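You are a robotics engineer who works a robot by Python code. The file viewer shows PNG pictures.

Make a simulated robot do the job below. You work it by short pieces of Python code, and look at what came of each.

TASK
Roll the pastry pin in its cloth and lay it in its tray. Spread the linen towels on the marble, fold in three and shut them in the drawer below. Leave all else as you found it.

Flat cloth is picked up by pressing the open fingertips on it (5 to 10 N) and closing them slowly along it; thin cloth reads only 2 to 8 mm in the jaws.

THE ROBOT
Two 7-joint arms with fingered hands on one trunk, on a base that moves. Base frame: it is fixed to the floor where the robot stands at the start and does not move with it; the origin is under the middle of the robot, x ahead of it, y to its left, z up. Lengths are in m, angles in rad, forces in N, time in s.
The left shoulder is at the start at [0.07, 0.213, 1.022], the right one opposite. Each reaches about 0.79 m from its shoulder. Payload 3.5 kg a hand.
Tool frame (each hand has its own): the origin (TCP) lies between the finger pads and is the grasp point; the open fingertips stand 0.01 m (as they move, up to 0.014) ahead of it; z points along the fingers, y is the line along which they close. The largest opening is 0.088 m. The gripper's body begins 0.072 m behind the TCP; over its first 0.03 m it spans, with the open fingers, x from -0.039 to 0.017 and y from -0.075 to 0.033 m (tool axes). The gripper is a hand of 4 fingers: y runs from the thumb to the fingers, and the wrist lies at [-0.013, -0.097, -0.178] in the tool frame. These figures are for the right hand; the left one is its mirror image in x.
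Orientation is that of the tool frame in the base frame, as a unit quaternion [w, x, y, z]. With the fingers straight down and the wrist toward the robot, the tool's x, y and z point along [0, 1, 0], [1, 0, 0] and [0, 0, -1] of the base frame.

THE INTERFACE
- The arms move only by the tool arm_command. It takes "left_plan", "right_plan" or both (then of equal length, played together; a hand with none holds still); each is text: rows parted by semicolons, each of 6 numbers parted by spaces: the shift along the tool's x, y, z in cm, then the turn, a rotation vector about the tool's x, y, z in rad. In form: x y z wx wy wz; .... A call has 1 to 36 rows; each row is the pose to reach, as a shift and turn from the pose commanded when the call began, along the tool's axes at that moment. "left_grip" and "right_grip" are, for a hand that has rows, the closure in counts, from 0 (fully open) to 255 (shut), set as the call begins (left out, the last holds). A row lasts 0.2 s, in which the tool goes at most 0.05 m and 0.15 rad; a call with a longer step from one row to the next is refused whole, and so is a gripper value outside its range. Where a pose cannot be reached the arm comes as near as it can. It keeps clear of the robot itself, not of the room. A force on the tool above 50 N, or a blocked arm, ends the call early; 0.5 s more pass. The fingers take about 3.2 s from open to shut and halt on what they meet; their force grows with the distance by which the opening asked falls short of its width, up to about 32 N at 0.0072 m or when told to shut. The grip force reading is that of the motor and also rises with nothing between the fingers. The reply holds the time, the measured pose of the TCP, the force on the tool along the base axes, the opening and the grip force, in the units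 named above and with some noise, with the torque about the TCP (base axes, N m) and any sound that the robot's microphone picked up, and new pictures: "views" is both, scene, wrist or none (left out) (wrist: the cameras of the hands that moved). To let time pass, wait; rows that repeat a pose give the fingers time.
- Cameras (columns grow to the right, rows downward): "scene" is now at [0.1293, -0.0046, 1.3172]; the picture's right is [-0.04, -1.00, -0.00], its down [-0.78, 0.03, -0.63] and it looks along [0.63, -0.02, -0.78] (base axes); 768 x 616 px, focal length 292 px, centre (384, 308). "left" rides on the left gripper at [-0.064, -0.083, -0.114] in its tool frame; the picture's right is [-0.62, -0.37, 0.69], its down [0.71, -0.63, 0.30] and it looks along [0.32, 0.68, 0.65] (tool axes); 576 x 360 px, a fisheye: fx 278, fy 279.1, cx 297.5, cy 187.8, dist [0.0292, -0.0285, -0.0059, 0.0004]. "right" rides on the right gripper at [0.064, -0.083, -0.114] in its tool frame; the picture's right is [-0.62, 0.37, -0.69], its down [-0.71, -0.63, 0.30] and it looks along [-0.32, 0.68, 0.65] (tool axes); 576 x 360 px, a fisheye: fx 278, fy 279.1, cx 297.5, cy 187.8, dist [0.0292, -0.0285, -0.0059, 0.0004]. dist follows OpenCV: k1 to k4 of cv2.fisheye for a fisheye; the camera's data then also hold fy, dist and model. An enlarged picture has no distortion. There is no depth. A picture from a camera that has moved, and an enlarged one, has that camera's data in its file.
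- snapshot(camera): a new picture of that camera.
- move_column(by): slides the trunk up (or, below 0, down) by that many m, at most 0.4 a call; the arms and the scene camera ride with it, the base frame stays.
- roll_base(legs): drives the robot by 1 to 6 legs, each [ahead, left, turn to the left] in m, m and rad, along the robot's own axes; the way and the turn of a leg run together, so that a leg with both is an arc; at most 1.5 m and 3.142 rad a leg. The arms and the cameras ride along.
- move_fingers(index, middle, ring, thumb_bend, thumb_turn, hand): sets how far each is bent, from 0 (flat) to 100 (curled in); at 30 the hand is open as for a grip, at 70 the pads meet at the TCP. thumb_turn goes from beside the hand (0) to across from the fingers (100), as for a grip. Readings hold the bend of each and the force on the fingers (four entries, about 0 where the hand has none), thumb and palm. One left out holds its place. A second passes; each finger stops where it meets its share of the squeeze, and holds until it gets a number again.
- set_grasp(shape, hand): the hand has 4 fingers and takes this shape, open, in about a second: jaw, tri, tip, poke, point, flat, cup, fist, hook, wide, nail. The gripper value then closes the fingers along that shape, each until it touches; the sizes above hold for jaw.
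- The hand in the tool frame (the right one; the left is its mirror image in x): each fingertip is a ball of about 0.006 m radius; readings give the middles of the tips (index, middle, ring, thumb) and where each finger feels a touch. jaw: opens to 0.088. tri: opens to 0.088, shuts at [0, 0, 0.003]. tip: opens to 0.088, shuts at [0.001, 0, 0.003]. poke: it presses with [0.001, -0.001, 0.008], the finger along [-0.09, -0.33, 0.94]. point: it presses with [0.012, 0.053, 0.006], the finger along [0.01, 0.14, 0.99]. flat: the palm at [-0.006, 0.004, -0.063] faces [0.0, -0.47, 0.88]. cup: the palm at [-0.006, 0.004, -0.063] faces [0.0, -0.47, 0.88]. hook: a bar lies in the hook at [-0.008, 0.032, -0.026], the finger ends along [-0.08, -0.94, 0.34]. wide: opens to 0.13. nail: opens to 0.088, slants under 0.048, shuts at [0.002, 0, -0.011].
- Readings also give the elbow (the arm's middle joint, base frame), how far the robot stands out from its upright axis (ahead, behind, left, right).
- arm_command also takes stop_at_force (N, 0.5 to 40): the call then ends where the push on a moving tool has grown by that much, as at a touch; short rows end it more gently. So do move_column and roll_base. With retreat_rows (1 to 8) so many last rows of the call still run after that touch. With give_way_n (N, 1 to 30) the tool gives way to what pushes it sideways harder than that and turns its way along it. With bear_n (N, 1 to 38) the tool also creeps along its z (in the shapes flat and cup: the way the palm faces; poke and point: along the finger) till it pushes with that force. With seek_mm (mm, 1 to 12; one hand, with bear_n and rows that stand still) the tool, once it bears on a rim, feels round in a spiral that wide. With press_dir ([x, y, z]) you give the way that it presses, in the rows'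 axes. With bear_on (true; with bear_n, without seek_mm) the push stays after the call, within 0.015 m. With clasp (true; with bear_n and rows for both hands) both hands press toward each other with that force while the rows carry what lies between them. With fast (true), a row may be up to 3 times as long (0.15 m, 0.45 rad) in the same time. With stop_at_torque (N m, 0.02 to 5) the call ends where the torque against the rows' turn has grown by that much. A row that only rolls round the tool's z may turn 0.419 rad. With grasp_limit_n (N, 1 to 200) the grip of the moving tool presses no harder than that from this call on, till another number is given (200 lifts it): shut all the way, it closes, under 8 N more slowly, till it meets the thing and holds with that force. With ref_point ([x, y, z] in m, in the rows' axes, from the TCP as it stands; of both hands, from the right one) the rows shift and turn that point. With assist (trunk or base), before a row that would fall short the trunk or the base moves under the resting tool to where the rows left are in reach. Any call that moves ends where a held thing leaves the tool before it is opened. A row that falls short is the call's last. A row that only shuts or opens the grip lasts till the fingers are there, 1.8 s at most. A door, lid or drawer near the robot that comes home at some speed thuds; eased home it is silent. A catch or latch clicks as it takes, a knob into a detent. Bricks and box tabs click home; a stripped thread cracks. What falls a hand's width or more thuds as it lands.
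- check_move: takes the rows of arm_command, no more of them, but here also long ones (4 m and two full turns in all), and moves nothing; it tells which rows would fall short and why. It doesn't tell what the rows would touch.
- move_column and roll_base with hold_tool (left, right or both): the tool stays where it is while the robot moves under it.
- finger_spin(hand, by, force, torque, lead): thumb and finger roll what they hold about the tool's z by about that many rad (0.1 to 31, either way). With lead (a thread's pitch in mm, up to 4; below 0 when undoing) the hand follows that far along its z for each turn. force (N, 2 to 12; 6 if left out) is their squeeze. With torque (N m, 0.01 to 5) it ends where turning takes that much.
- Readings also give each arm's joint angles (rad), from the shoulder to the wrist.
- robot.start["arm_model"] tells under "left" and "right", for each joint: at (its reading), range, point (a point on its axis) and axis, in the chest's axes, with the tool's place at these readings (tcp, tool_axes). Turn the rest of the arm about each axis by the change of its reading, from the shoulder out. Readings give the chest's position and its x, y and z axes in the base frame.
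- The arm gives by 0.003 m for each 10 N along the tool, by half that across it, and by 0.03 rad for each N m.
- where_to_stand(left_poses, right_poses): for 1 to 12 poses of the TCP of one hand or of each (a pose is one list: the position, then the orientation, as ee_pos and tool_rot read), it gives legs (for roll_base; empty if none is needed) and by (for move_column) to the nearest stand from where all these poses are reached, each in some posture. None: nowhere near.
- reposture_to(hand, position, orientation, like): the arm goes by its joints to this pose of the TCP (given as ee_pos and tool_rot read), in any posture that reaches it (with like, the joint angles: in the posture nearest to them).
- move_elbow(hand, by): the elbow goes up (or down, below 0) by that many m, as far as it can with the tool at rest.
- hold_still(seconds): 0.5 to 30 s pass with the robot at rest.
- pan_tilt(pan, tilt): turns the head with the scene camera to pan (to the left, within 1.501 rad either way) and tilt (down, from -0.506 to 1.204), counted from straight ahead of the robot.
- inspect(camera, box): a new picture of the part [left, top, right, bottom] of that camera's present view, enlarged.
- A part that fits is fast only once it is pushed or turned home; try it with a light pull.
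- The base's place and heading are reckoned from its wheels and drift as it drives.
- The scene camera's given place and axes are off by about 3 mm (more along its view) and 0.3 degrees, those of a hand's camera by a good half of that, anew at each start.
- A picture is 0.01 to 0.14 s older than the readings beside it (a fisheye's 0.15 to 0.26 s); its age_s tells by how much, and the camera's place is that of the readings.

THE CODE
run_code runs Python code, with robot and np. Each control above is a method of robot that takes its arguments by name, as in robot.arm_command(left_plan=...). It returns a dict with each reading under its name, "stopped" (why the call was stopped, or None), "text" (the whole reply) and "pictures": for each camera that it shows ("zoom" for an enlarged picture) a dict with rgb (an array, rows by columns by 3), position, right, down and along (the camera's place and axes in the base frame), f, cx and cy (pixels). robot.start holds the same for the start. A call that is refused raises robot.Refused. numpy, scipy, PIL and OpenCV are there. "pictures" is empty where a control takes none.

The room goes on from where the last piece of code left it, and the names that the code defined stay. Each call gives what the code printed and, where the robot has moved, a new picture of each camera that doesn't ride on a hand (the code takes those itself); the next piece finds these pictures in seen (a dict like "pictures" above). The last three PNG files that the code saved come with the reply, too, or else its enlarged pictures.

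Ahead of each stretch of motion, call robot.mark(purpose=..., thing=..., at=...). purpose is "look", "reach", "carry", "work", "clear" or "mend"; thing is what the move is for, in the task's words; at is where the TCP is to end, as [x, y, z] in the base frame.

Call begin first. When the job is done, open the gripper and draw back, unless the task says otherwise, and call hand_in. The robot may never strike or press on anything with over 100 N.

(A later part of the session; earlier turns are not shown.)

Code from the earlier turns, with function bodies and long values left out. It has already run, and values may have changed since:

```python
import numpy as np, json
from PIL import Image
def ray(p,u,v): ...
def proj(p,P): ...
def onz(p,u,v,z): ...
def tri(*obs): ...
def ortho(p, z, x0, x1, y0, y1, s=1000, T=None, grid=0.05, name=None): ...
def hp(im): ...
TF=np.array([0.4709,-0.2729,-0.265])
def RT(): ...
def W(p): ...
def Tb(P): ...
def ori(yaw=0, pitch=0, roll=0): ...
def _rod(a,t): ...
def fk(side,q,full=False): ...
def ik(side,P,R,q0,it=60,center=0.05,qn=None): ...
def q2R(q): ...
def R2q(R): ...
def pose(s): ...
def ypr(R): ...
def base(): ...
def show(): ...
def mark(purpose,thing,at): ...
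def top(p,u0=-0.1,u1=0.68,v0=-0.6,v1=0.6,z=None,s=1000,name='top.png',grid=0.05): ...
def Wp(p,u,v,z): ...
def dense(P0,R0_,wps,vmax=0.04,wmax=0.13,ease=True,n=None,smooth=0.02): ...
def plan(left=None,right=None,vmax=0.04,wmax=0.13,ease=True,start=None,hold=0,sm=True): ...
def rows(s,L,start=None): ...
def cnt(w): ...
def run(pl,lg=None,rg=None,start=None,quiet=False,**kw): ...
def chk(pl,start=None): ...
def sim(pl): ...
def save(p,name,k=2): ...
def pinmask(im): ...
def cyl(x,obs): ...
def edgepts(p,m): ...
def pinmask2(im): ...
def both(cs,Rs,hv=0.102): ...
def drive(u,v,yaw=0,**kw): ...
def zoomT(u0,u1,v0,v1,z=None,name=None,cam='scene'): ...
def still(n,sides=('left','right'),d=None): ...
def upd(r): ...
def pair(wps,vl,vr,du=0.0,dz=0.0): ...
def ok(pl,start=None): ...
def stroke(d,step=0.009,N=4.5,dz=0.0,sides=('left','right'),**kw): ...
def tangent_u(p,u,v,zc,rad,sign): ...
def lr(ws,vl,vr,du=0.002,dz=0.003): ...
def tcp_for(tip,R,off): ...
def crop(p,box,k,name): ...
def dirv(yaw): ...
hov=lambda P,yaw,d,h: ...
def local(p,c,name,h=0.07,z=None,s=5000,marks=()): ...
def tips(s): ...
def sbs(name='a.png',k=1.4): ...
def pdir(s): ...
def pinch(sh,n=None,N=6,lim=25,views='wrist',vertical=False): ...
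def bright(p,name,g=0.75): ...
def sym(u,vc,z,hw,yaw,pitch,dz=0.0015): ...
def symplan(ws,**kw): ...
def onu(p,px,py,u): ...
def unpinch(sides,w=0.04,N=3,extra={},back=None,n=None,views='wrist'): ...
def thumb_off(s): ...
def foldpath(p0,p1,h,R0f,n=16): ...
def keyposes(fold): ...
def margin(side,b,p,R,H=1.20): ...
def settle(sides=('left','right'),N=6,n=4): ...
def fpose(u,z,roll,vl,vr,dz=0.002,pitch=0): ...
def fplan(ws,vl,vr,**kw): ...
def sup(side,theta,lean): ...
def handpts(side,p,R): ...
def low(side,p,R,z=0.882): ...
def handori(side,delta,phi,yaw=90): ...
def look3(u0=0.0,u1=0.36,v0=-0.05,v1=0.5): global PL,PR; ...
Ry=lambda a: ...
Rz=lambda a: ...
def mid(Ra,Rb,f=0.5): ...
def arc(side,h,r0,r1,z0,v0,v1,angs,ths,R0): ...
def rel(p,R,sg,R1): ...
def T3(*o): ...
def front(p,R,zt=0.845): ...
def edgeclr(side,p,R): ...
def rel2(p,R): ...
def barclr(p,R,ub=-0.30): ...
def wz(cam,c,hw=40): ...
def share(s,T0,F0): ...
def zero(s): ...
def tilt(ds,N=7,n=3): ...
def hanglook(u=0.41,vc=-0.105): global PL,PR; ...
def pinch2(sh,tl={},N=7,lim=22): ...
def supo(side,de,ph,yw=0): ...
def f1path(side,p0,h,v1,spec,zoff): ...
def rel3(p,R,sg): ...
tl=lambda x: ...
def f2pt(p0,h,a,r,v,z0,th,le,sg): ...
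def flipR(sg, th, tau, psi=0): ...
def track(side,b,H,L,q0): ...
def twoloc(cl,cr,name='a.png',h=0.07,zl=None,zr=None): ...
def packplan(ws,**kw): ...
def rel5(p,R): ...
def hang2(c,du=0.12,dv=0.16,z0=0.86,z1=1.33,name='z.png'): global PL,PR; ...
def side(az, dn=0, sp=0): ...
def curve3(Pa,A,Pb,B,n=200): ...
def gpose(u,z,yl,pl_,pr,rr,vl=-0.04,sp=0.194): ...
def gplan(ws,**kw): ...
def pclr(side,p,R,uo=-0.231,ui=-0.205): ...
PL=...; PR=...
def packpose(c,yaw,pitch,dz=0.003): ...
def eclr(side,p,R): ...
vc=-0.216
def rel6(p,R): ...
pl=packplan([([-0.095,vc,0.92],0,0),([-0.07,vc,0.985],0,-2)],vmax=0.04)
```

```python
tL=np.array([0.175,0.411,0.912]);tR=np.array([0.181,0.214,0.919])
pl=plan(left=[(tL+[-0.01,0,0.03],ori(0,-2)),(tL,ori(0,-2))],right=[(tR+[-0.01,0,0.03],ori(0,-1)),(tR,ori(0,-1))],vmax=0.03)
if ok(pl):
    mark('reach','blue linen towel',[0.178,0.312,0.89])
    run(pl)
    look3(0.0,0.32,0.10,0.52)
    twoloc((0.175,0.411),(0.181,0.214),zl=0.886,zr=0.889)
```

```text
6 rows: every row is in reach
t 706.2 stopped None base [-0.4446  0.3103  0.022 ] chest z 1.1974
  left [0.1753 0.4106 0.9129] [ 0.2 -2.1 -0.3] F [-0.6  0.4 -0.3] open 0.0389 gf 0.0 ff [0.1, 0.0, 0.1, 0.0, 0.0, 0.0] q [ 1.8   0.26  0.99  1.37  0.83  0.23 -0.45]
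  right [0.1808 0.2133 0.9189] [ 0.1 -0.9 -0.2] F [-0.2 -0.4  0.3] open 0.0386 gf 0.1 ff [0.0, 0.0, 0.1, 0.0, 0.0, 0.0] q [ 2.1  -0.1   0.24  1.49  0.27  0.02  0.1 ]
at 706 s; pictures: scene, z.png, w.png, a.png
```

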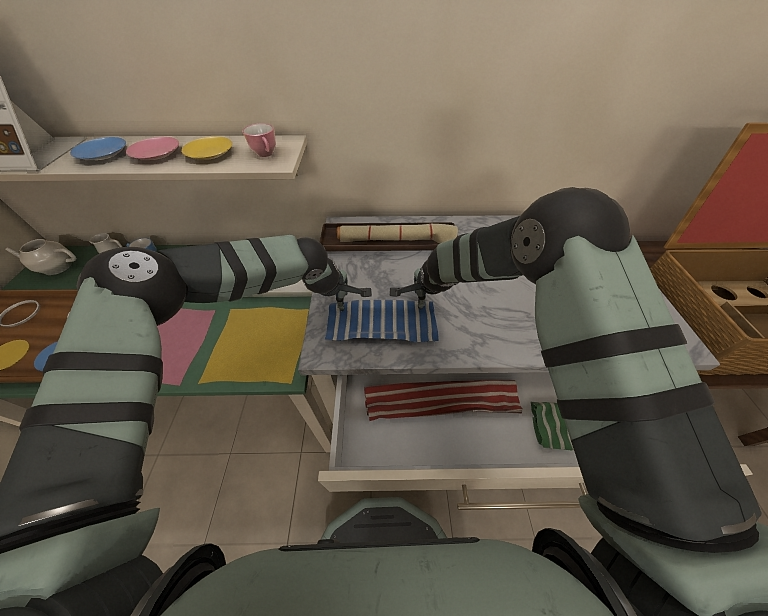

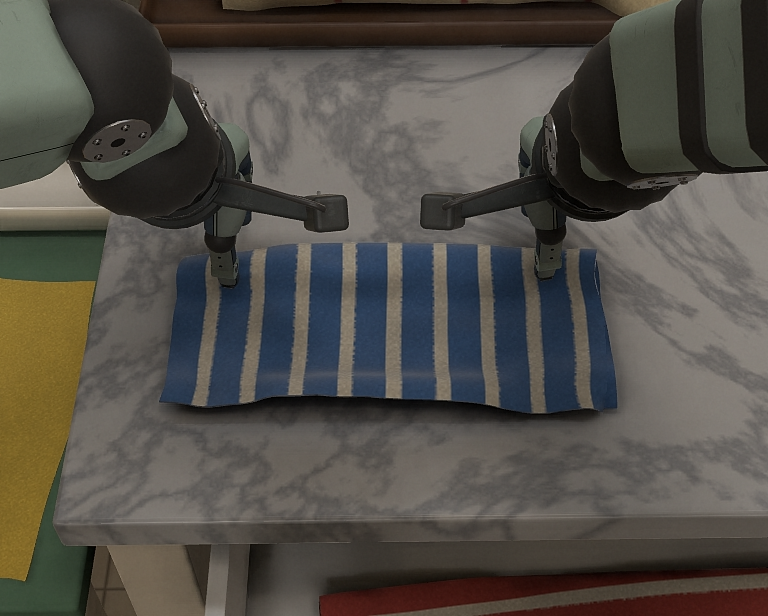

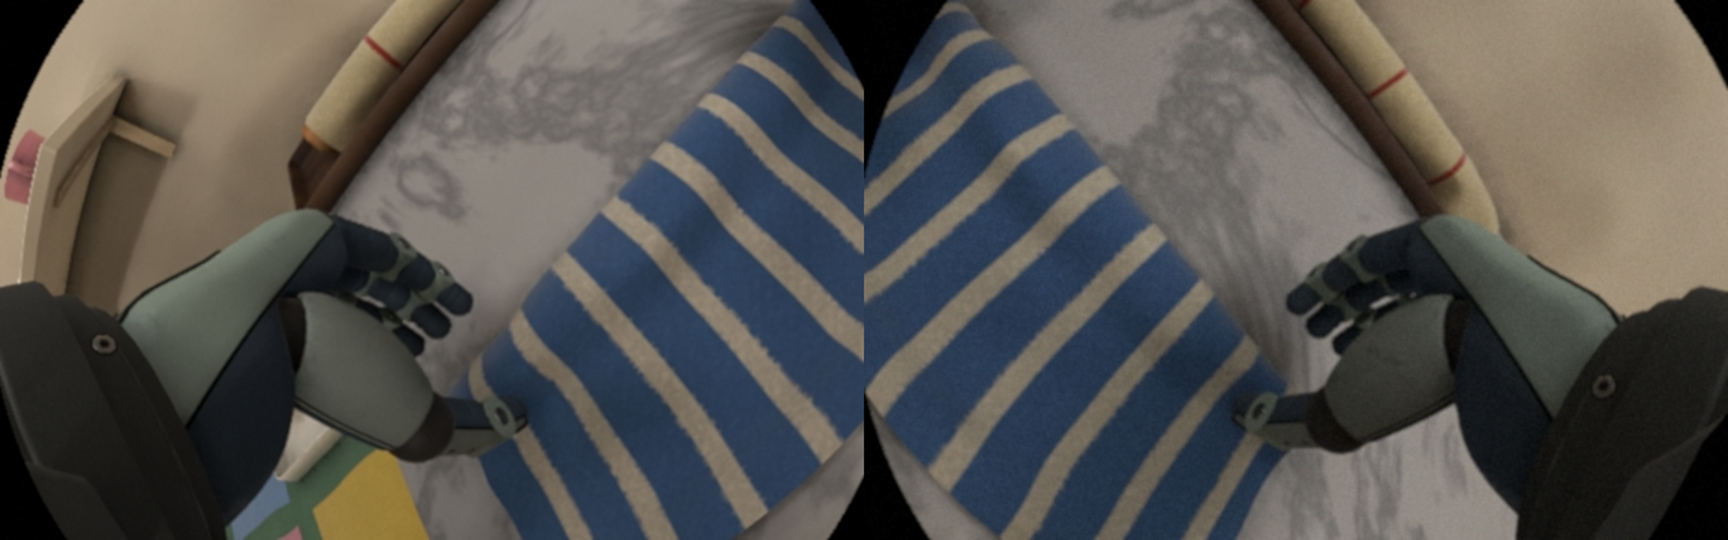

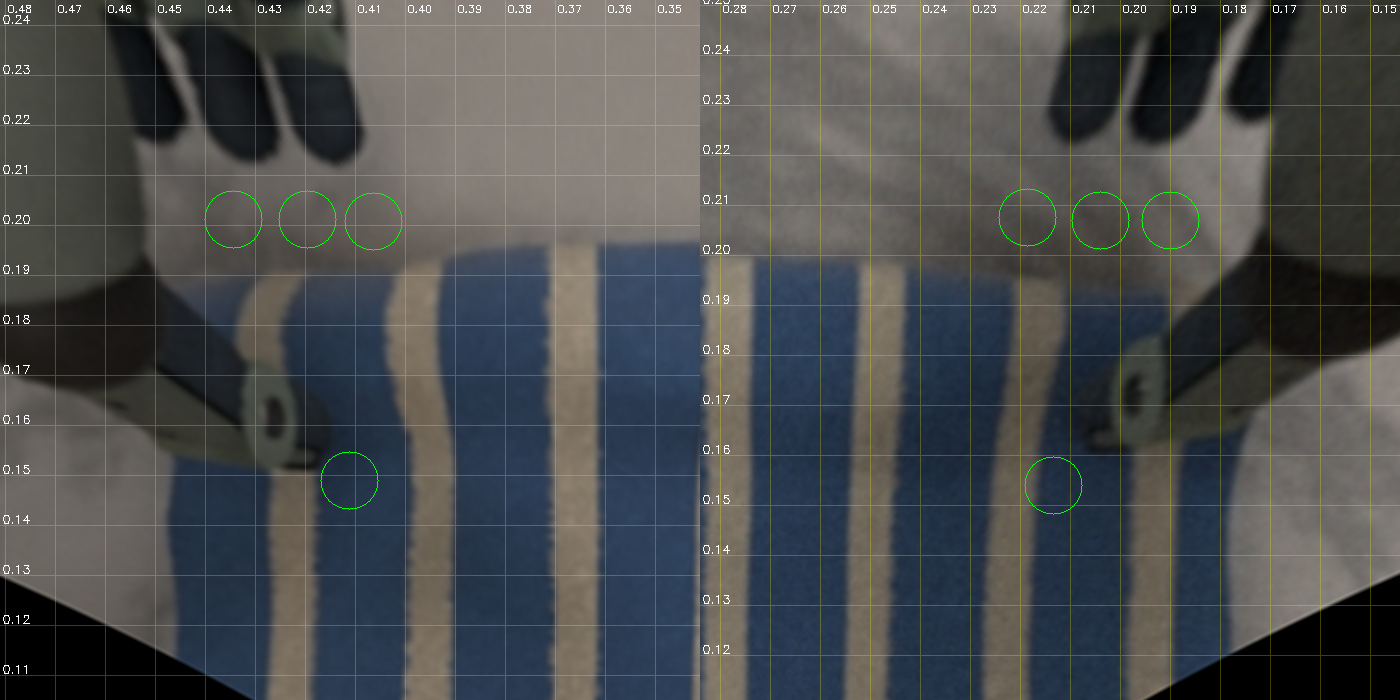

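```python
ZL=zero('left');ZR=zero('right')
pl=plan(left=[([0.175,0.411,0.893],ori(0,-2))],right=[([0.180,0.214,0.900],ori(0,-1))],vmax=0.008)
run(pl,quiet=True)
settle(N=6)
print(share('left',*ZL),share('right',*ZR))
look3(0.0,0.32,0.10,0.52)
twoloc((0.175,0.411),(0.181,0.214),zl=0.886,zr=0.889)
```

```text
t 708.8 stopped None base [-0.4446  0.3103  0.022 ] chest z 1.1976
  left [0.1747 0.4111 0.8861] [-0.3 -1.8  0.2] F [-0.7  0.5  6.4] open 0.0394 gf 0.1 ff [0.4, 0.5, 0.0, 0.1, 0.0, 0.1] q [ 1.75  0.24  0.96  1.34  0.77  0.26 -0.47]
  right [0.1799 0.2142 0.8935] [ 0.1 -0.9  0.4] F [-0.4 -0.2  4.4] open 0.0389 gf 0.2 ff [0.1, 0.0, 0.1, 0.1, 0.1, 0.0] q [ 2.03 -0.11  0.24  1.45  0.26  0.06  0.1 ]
{'F': 6.7, 'fingers': 0.4, 'thumb': 6.3, 'ty': -0.002, 'fy': -0.2} {'F': 4.1, 'fingers': 0.3, 'thumb': 3.8, 'ty': -0.014, 'fy': -0.2}
at 709 s; pictures: scene, z.png, w.png, a.png
```

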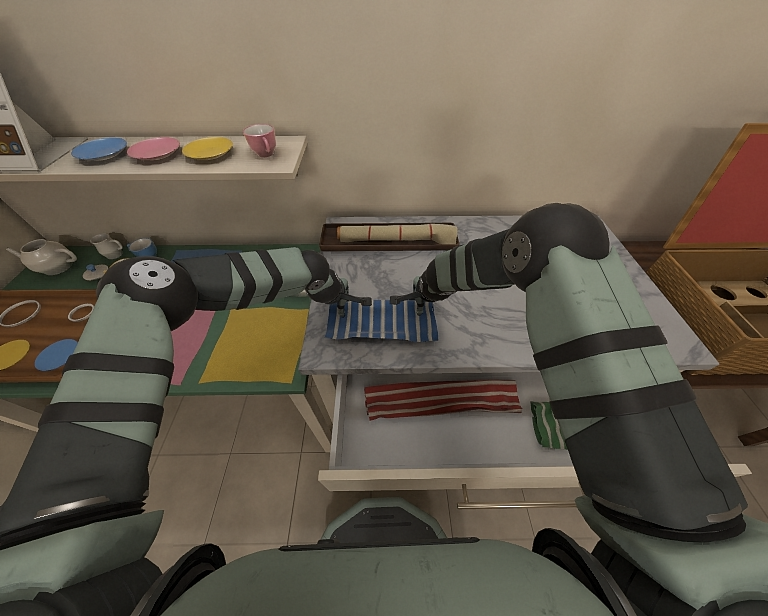

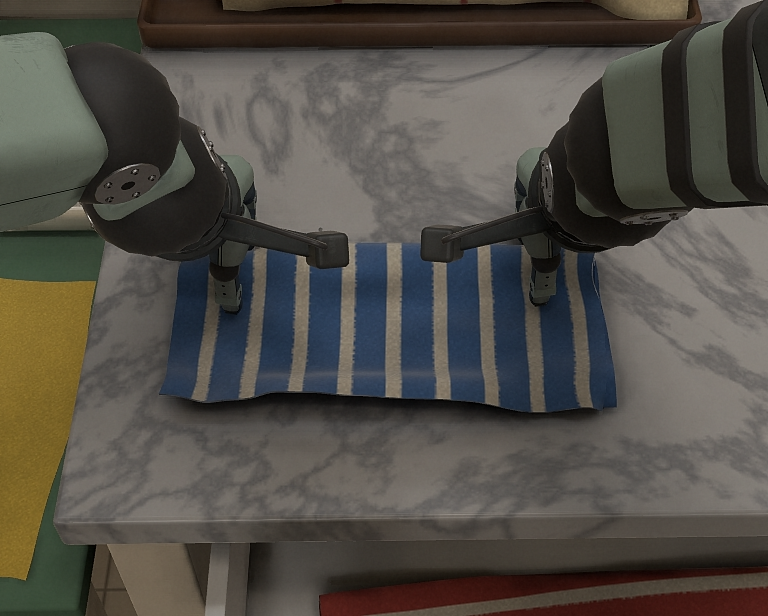

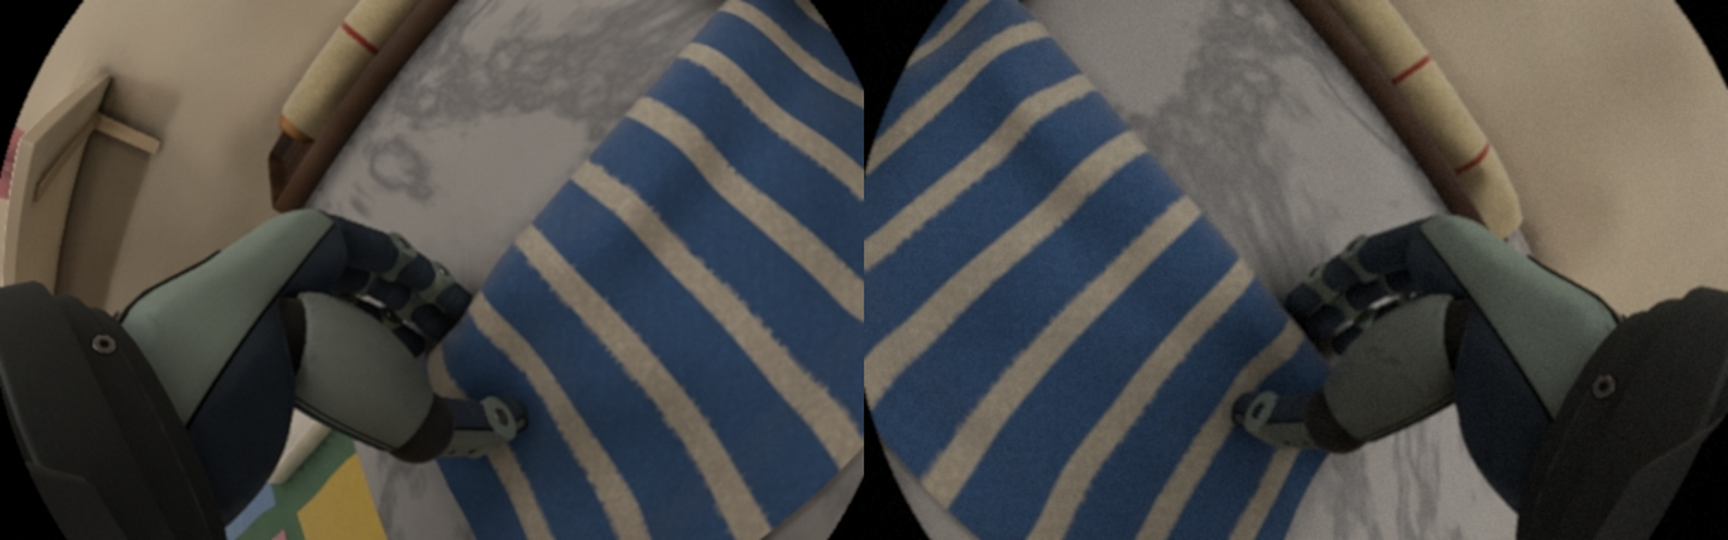

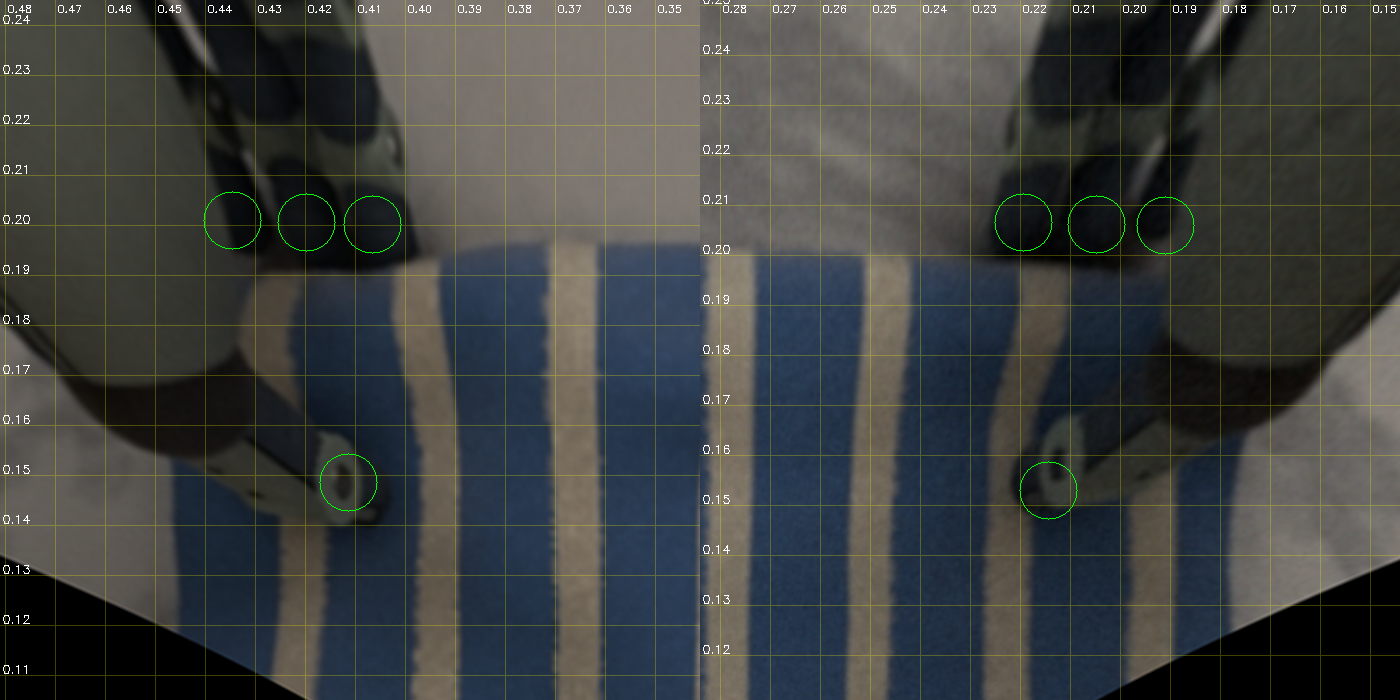

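```python
mark('reach','blue linen towel',[0.16,0.312,0.89])
pinch2({'left':-0.018,'right':-0.018},{'left':1.0,'right':1.5},N=6,lim=22)
look3(0.0,0.32,0.10,0.52)
```

```text
t 711.3 stopped None base [-0.4445  0.3103  0.022 ] chest z 1.1974
  left [0.1572 0.4112 0.8869] [-0.3 -2.8  0.1] F [0.5 1.2 5.8] open 0.0 gf 21.6 ff [0.0, 0.0, 0.0, 0.1, 0.0, 0.1] q [ 1.77  0.26  0.96  1.42  0.8   0.28 -0.43]
  right [0.1625 0.214  0.8945] [ 0.1 -2.2  0.4] F [ 1.1 -0.4  3.9] open 0.0 gf 22.1 ff [0.1, 0.0, 0.0, 0.0, 0.0, 0.1] q [ 2.06 -0.1   0.25  1.52  0.26  0.07  0.11]
at 711 s; pictures: scene, z.png, w.png
```

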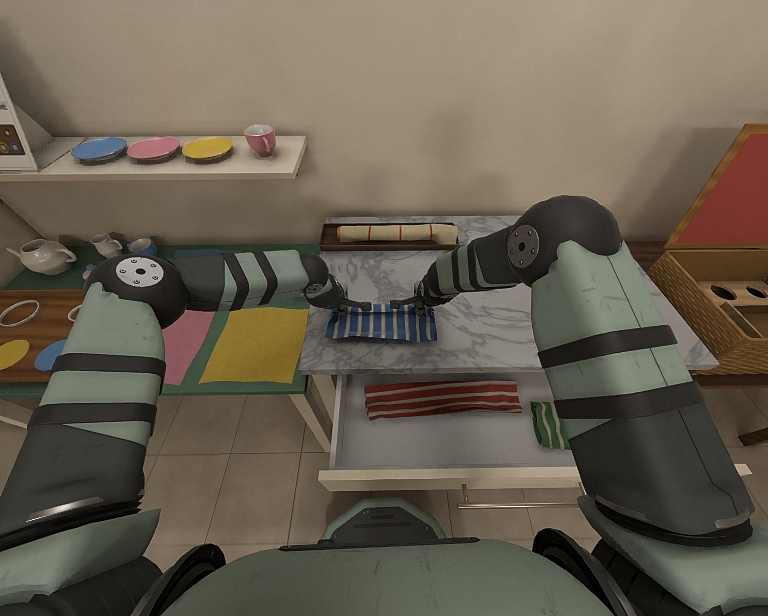

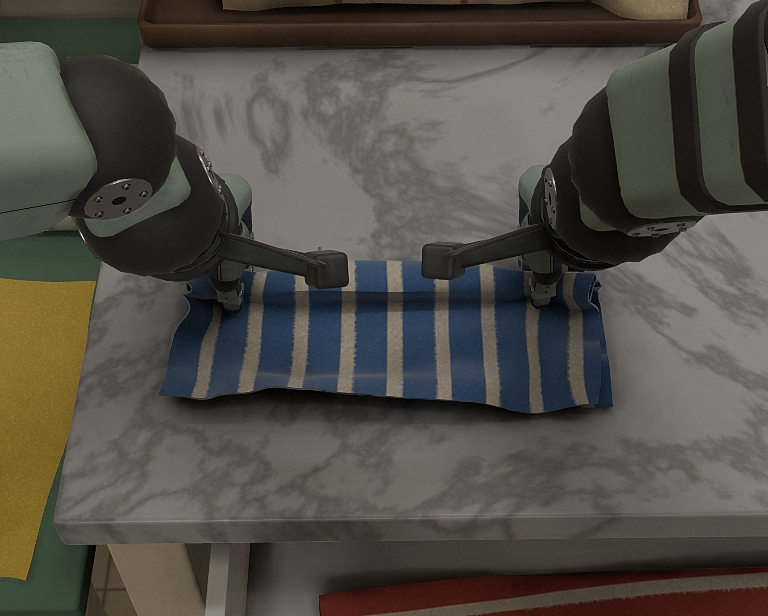

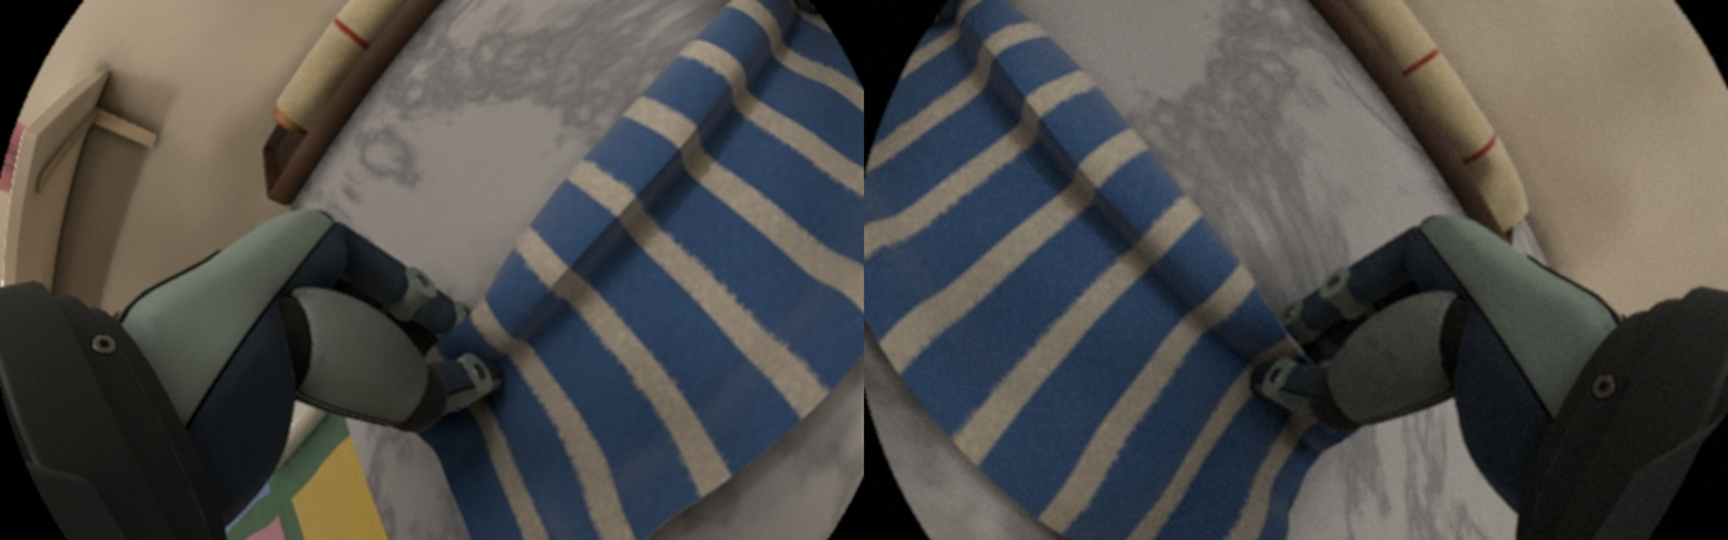

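```python
HW=(pose('left')[0][1]-pose('right')[0][1])/2; vb=(pose('left')[0][1]+pose('right')[0][1])/2
mark('carry','blue linen towel',[-0.09,0.18,0.74])
pl=plan(left=[(pose('left')[0]+[-0.006,0,0.047],ori(0,-3))],right=[(pose('right')[0]+[-0.008,0,0.046],ori(0,-3))],vmax=0.012)
run(pl)
look3(0.0,0.32,0.10,0.52)
```

```text
t 713.0 stopped None base [-0.4446  0.3103  0.022 ] chest z 1.1975
  left [0.1504 0.4113 0.9306] [ 0.2 -3.   0.2] F [-0.6  0.4 -0.5] open 0.0 gf 21.8 ff [0.2, 0.0, 0.0, 0.0, 0.0, 0.0] q [ 1.87  0.29  0.99  1.51  0.88  0.24 -0.37]
  right [0.1539 0.2143 0.9369] [-0.3 -3.6 -0.3] F [ 0.1 -0.5 -0.1] open 0.0 gf 22.2 ff [0.1, 0.0, 0.0, 0.0, 0.1, 0.0] q [ 2.2  -0.09  0.27  1.6   0.29 -0.01  0.12]
  off left [-0.0007  0.     -0.0033]
  off right [-0.0007  0.0002 -0.0036]
at 713 s; pictures: scene, z.png, w.png
```

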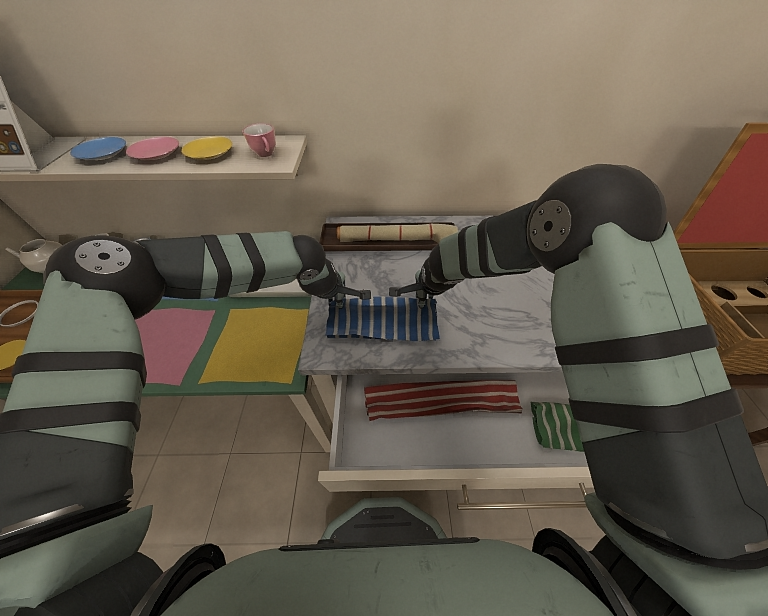

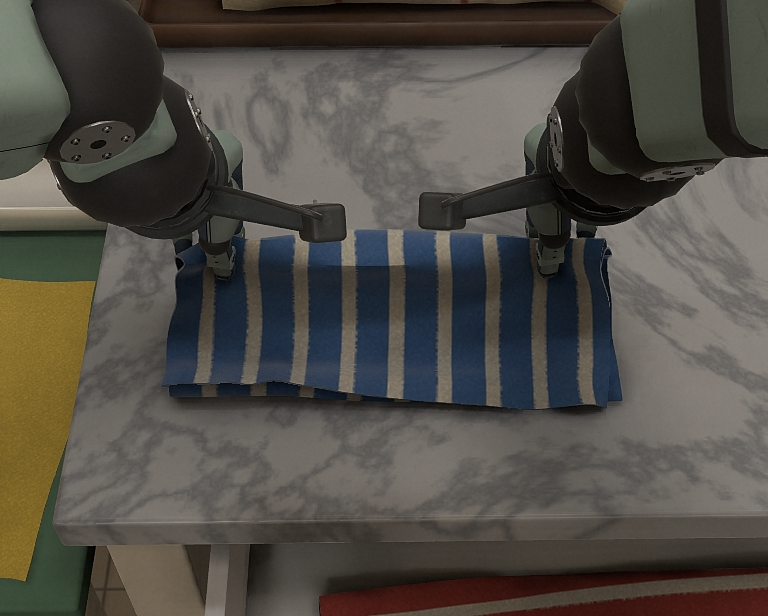

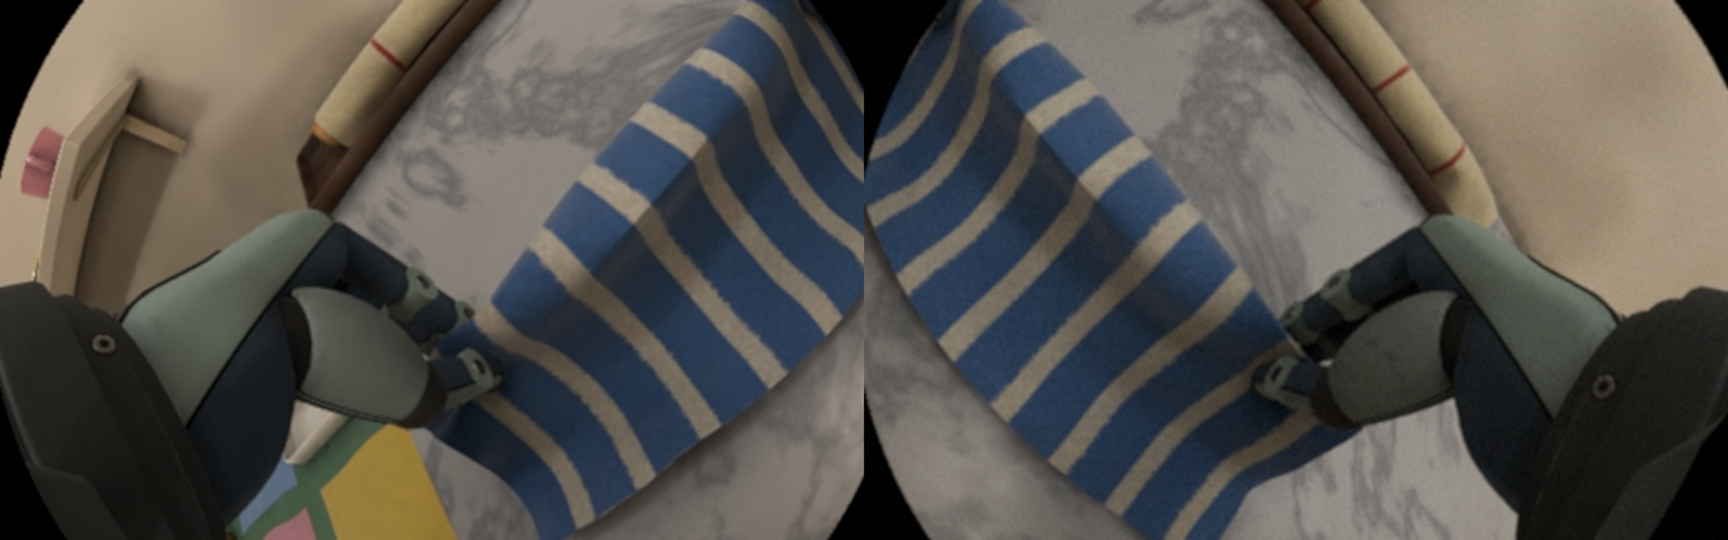

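```python
pl=packplan([([0.128,vb,0.97],0,-4),([0.09,vb,1.012],0,-4)],vmax=0.02)
if ok(pl):
    run(pl)
    look3(-0.02,0.25,0.10,0.52)
    Z=zoomT(0.0,0.16,0.13,0.50,z=0.92,name='z.png')
```

```text
7 rows: every row is in reach
t 715.0 stopped None base [-0.4446  0.3103  0.022 ] chest z 1.1975
  left [0.0897 0.4111 1.0088] [-0.2 -4.1  0.1] F [-0.6  0.4 -0.6] open 0.0 gf 22.0 ff [0.0, 0.0, 0.0, 0.1, 0.0, 0.1] q [ 2.08  0.39  1.1   1.82  1.09  0.18 -0.2 ]
  right [0.0897 0.2129 1.0157] [ 0.1 -4.   0. ] F [-0.  -0.3  0. ] open 0.0 gf 22.1 ff [0.1, 0.1, 0.0, 0.0, 0.0, 0.1] q [ 2.53 -0.04  0.35  1.93  0.31 -0.04  0.18]
at 716 s; pictures: scene, w.png, z.png
```

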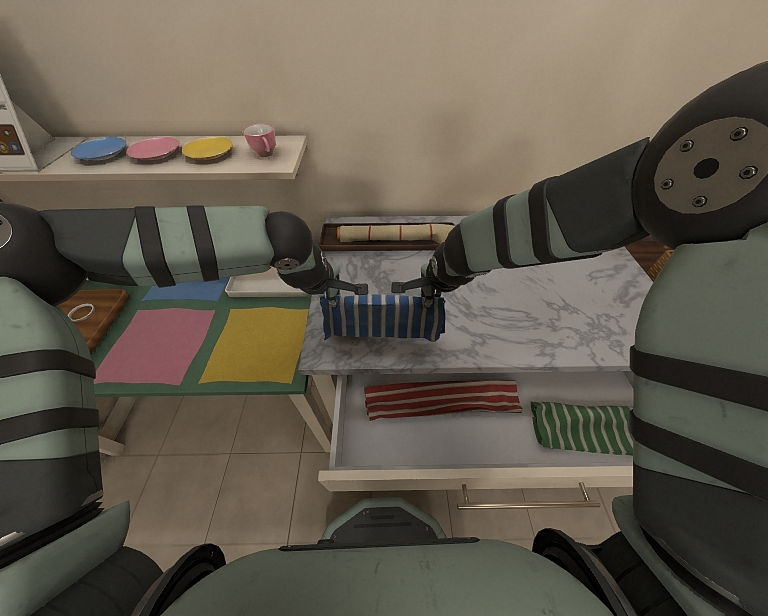

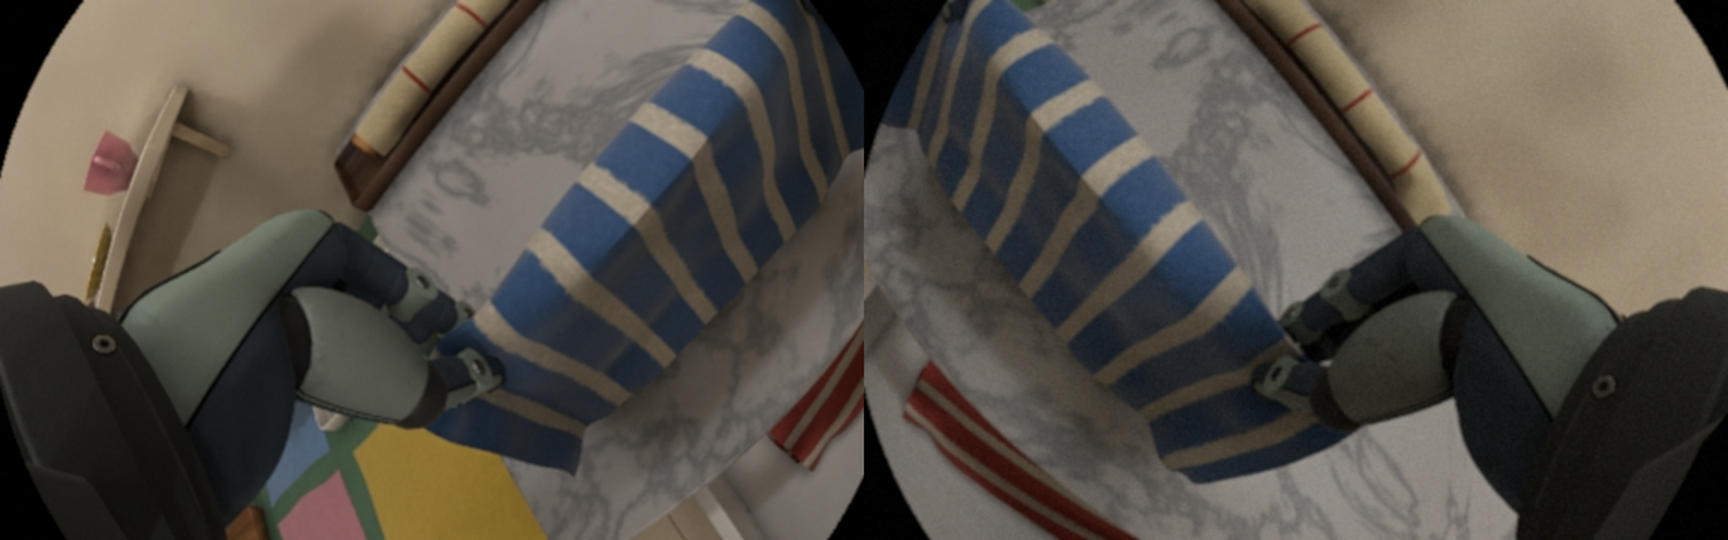

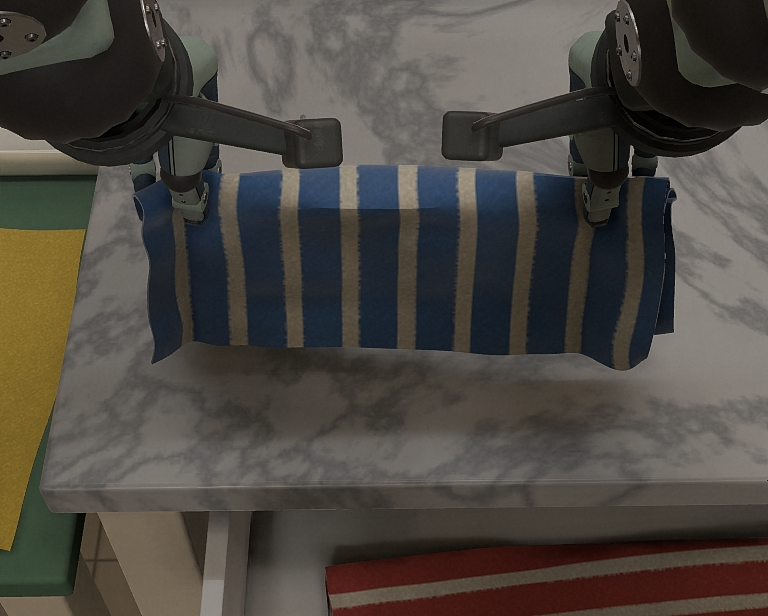

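```python
print(T3((Z,153,362),(PL,577/1.5,474/1.5)),T3((Z,645,369),(PR,(1167-864)/1.5,468/1.5)))
D=zoomT(-0.25,0.08,-0.2,0.44,z=0.72,name='z.png')
Image.fromarray(ortho(D,0.726,-0.22,0.08,-0.2,0.44,s=2000,T=TF,grid=0.02)).save('a.png')
```

```text
(array([0.0446, 0.4352, 0.938 ]), [0.0019, 0.0019]) (array([0.0489, 0.1823, 0.9146]), [0.0062, 0.0062])
at 716 s; pictures: z.png, a.png
```

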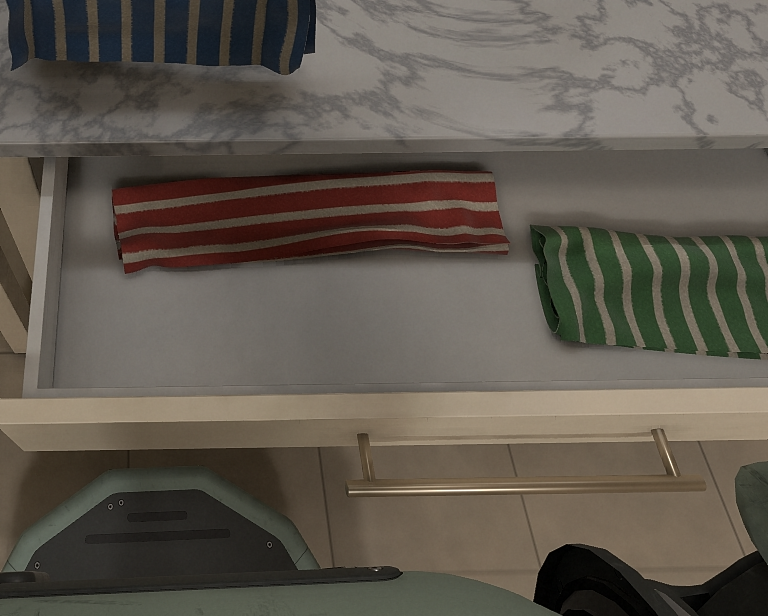

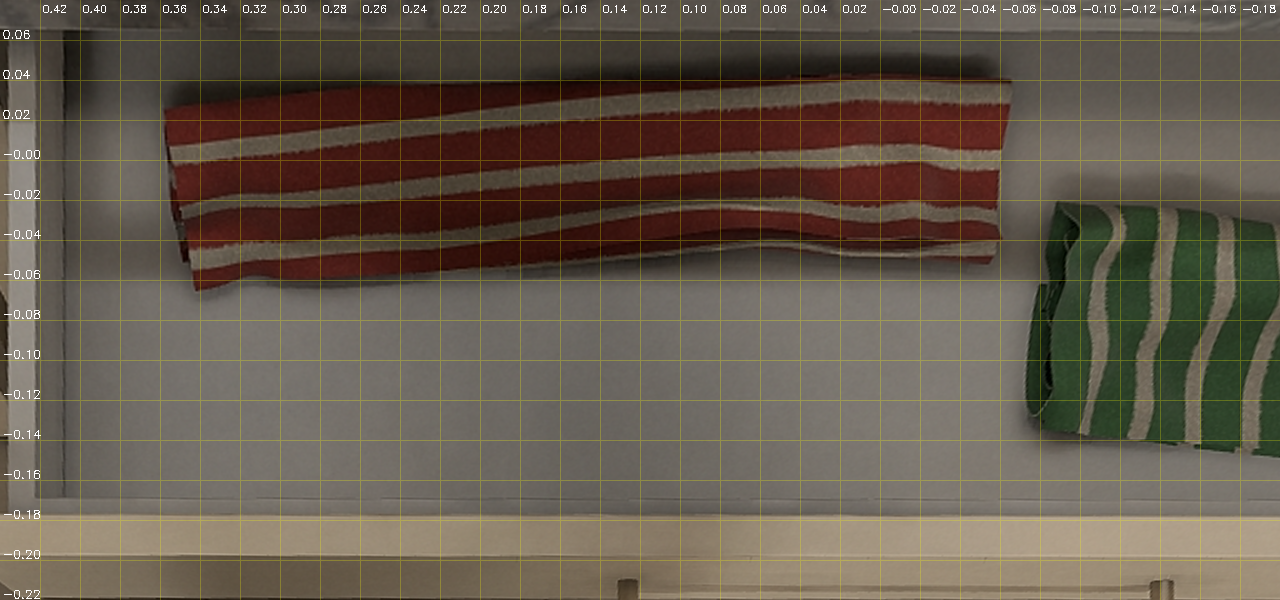

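```python
mark('carry','blue linen towel',[-0.085,0.10,0.745])
r=drive(-0.615,0.10,0); show()
look3(-0.25,0.05,-0.1,0.32)
Z=zoomT(-0.22,0.02,-0.12,0.32,z=0.84,name='z.png')
a=ortho(PL,0.724,-0.24,0.06,-0.14,0.36,s=2200,T=TF,grid=0.02);b=ortho(PR,0.727,-0.24,0.06,-0.14,0.36,s=2200,T=TF,grid=0.02)
Image.fromarray(np.vstack([a,b])).save('a.png')
```

```text
t 718.0 stopped None base [-0.6177  0.0983 -0.004 ] chest z 1.1974
  left [-0.0819  0.1912  1.0093] [-1.5 -4.1  0.1] F [-0.4  0.1  0. ] open 0.0 gf 21.8 ff [0.0, 0.0, 0.0, 0.1, 0.1, 0.0] q [ 2.08  0.39  1.1   1.81  1.09  0.18 -0.2 ]
  right [-0.0866 -0.0064  1.0155] [-1.2 -4.   0.2] F [-0.  -0.2  0.3] open 0.0 gf 21.8 ff [0.0, 0.0, 0.0, 0.0, 0.0, 0.0] q [ 2.52 -0.05  0.35  1.92  0.31 -0.04  0.18]
at 718 s; pictures: scene, w.png, z.png, a.png
```

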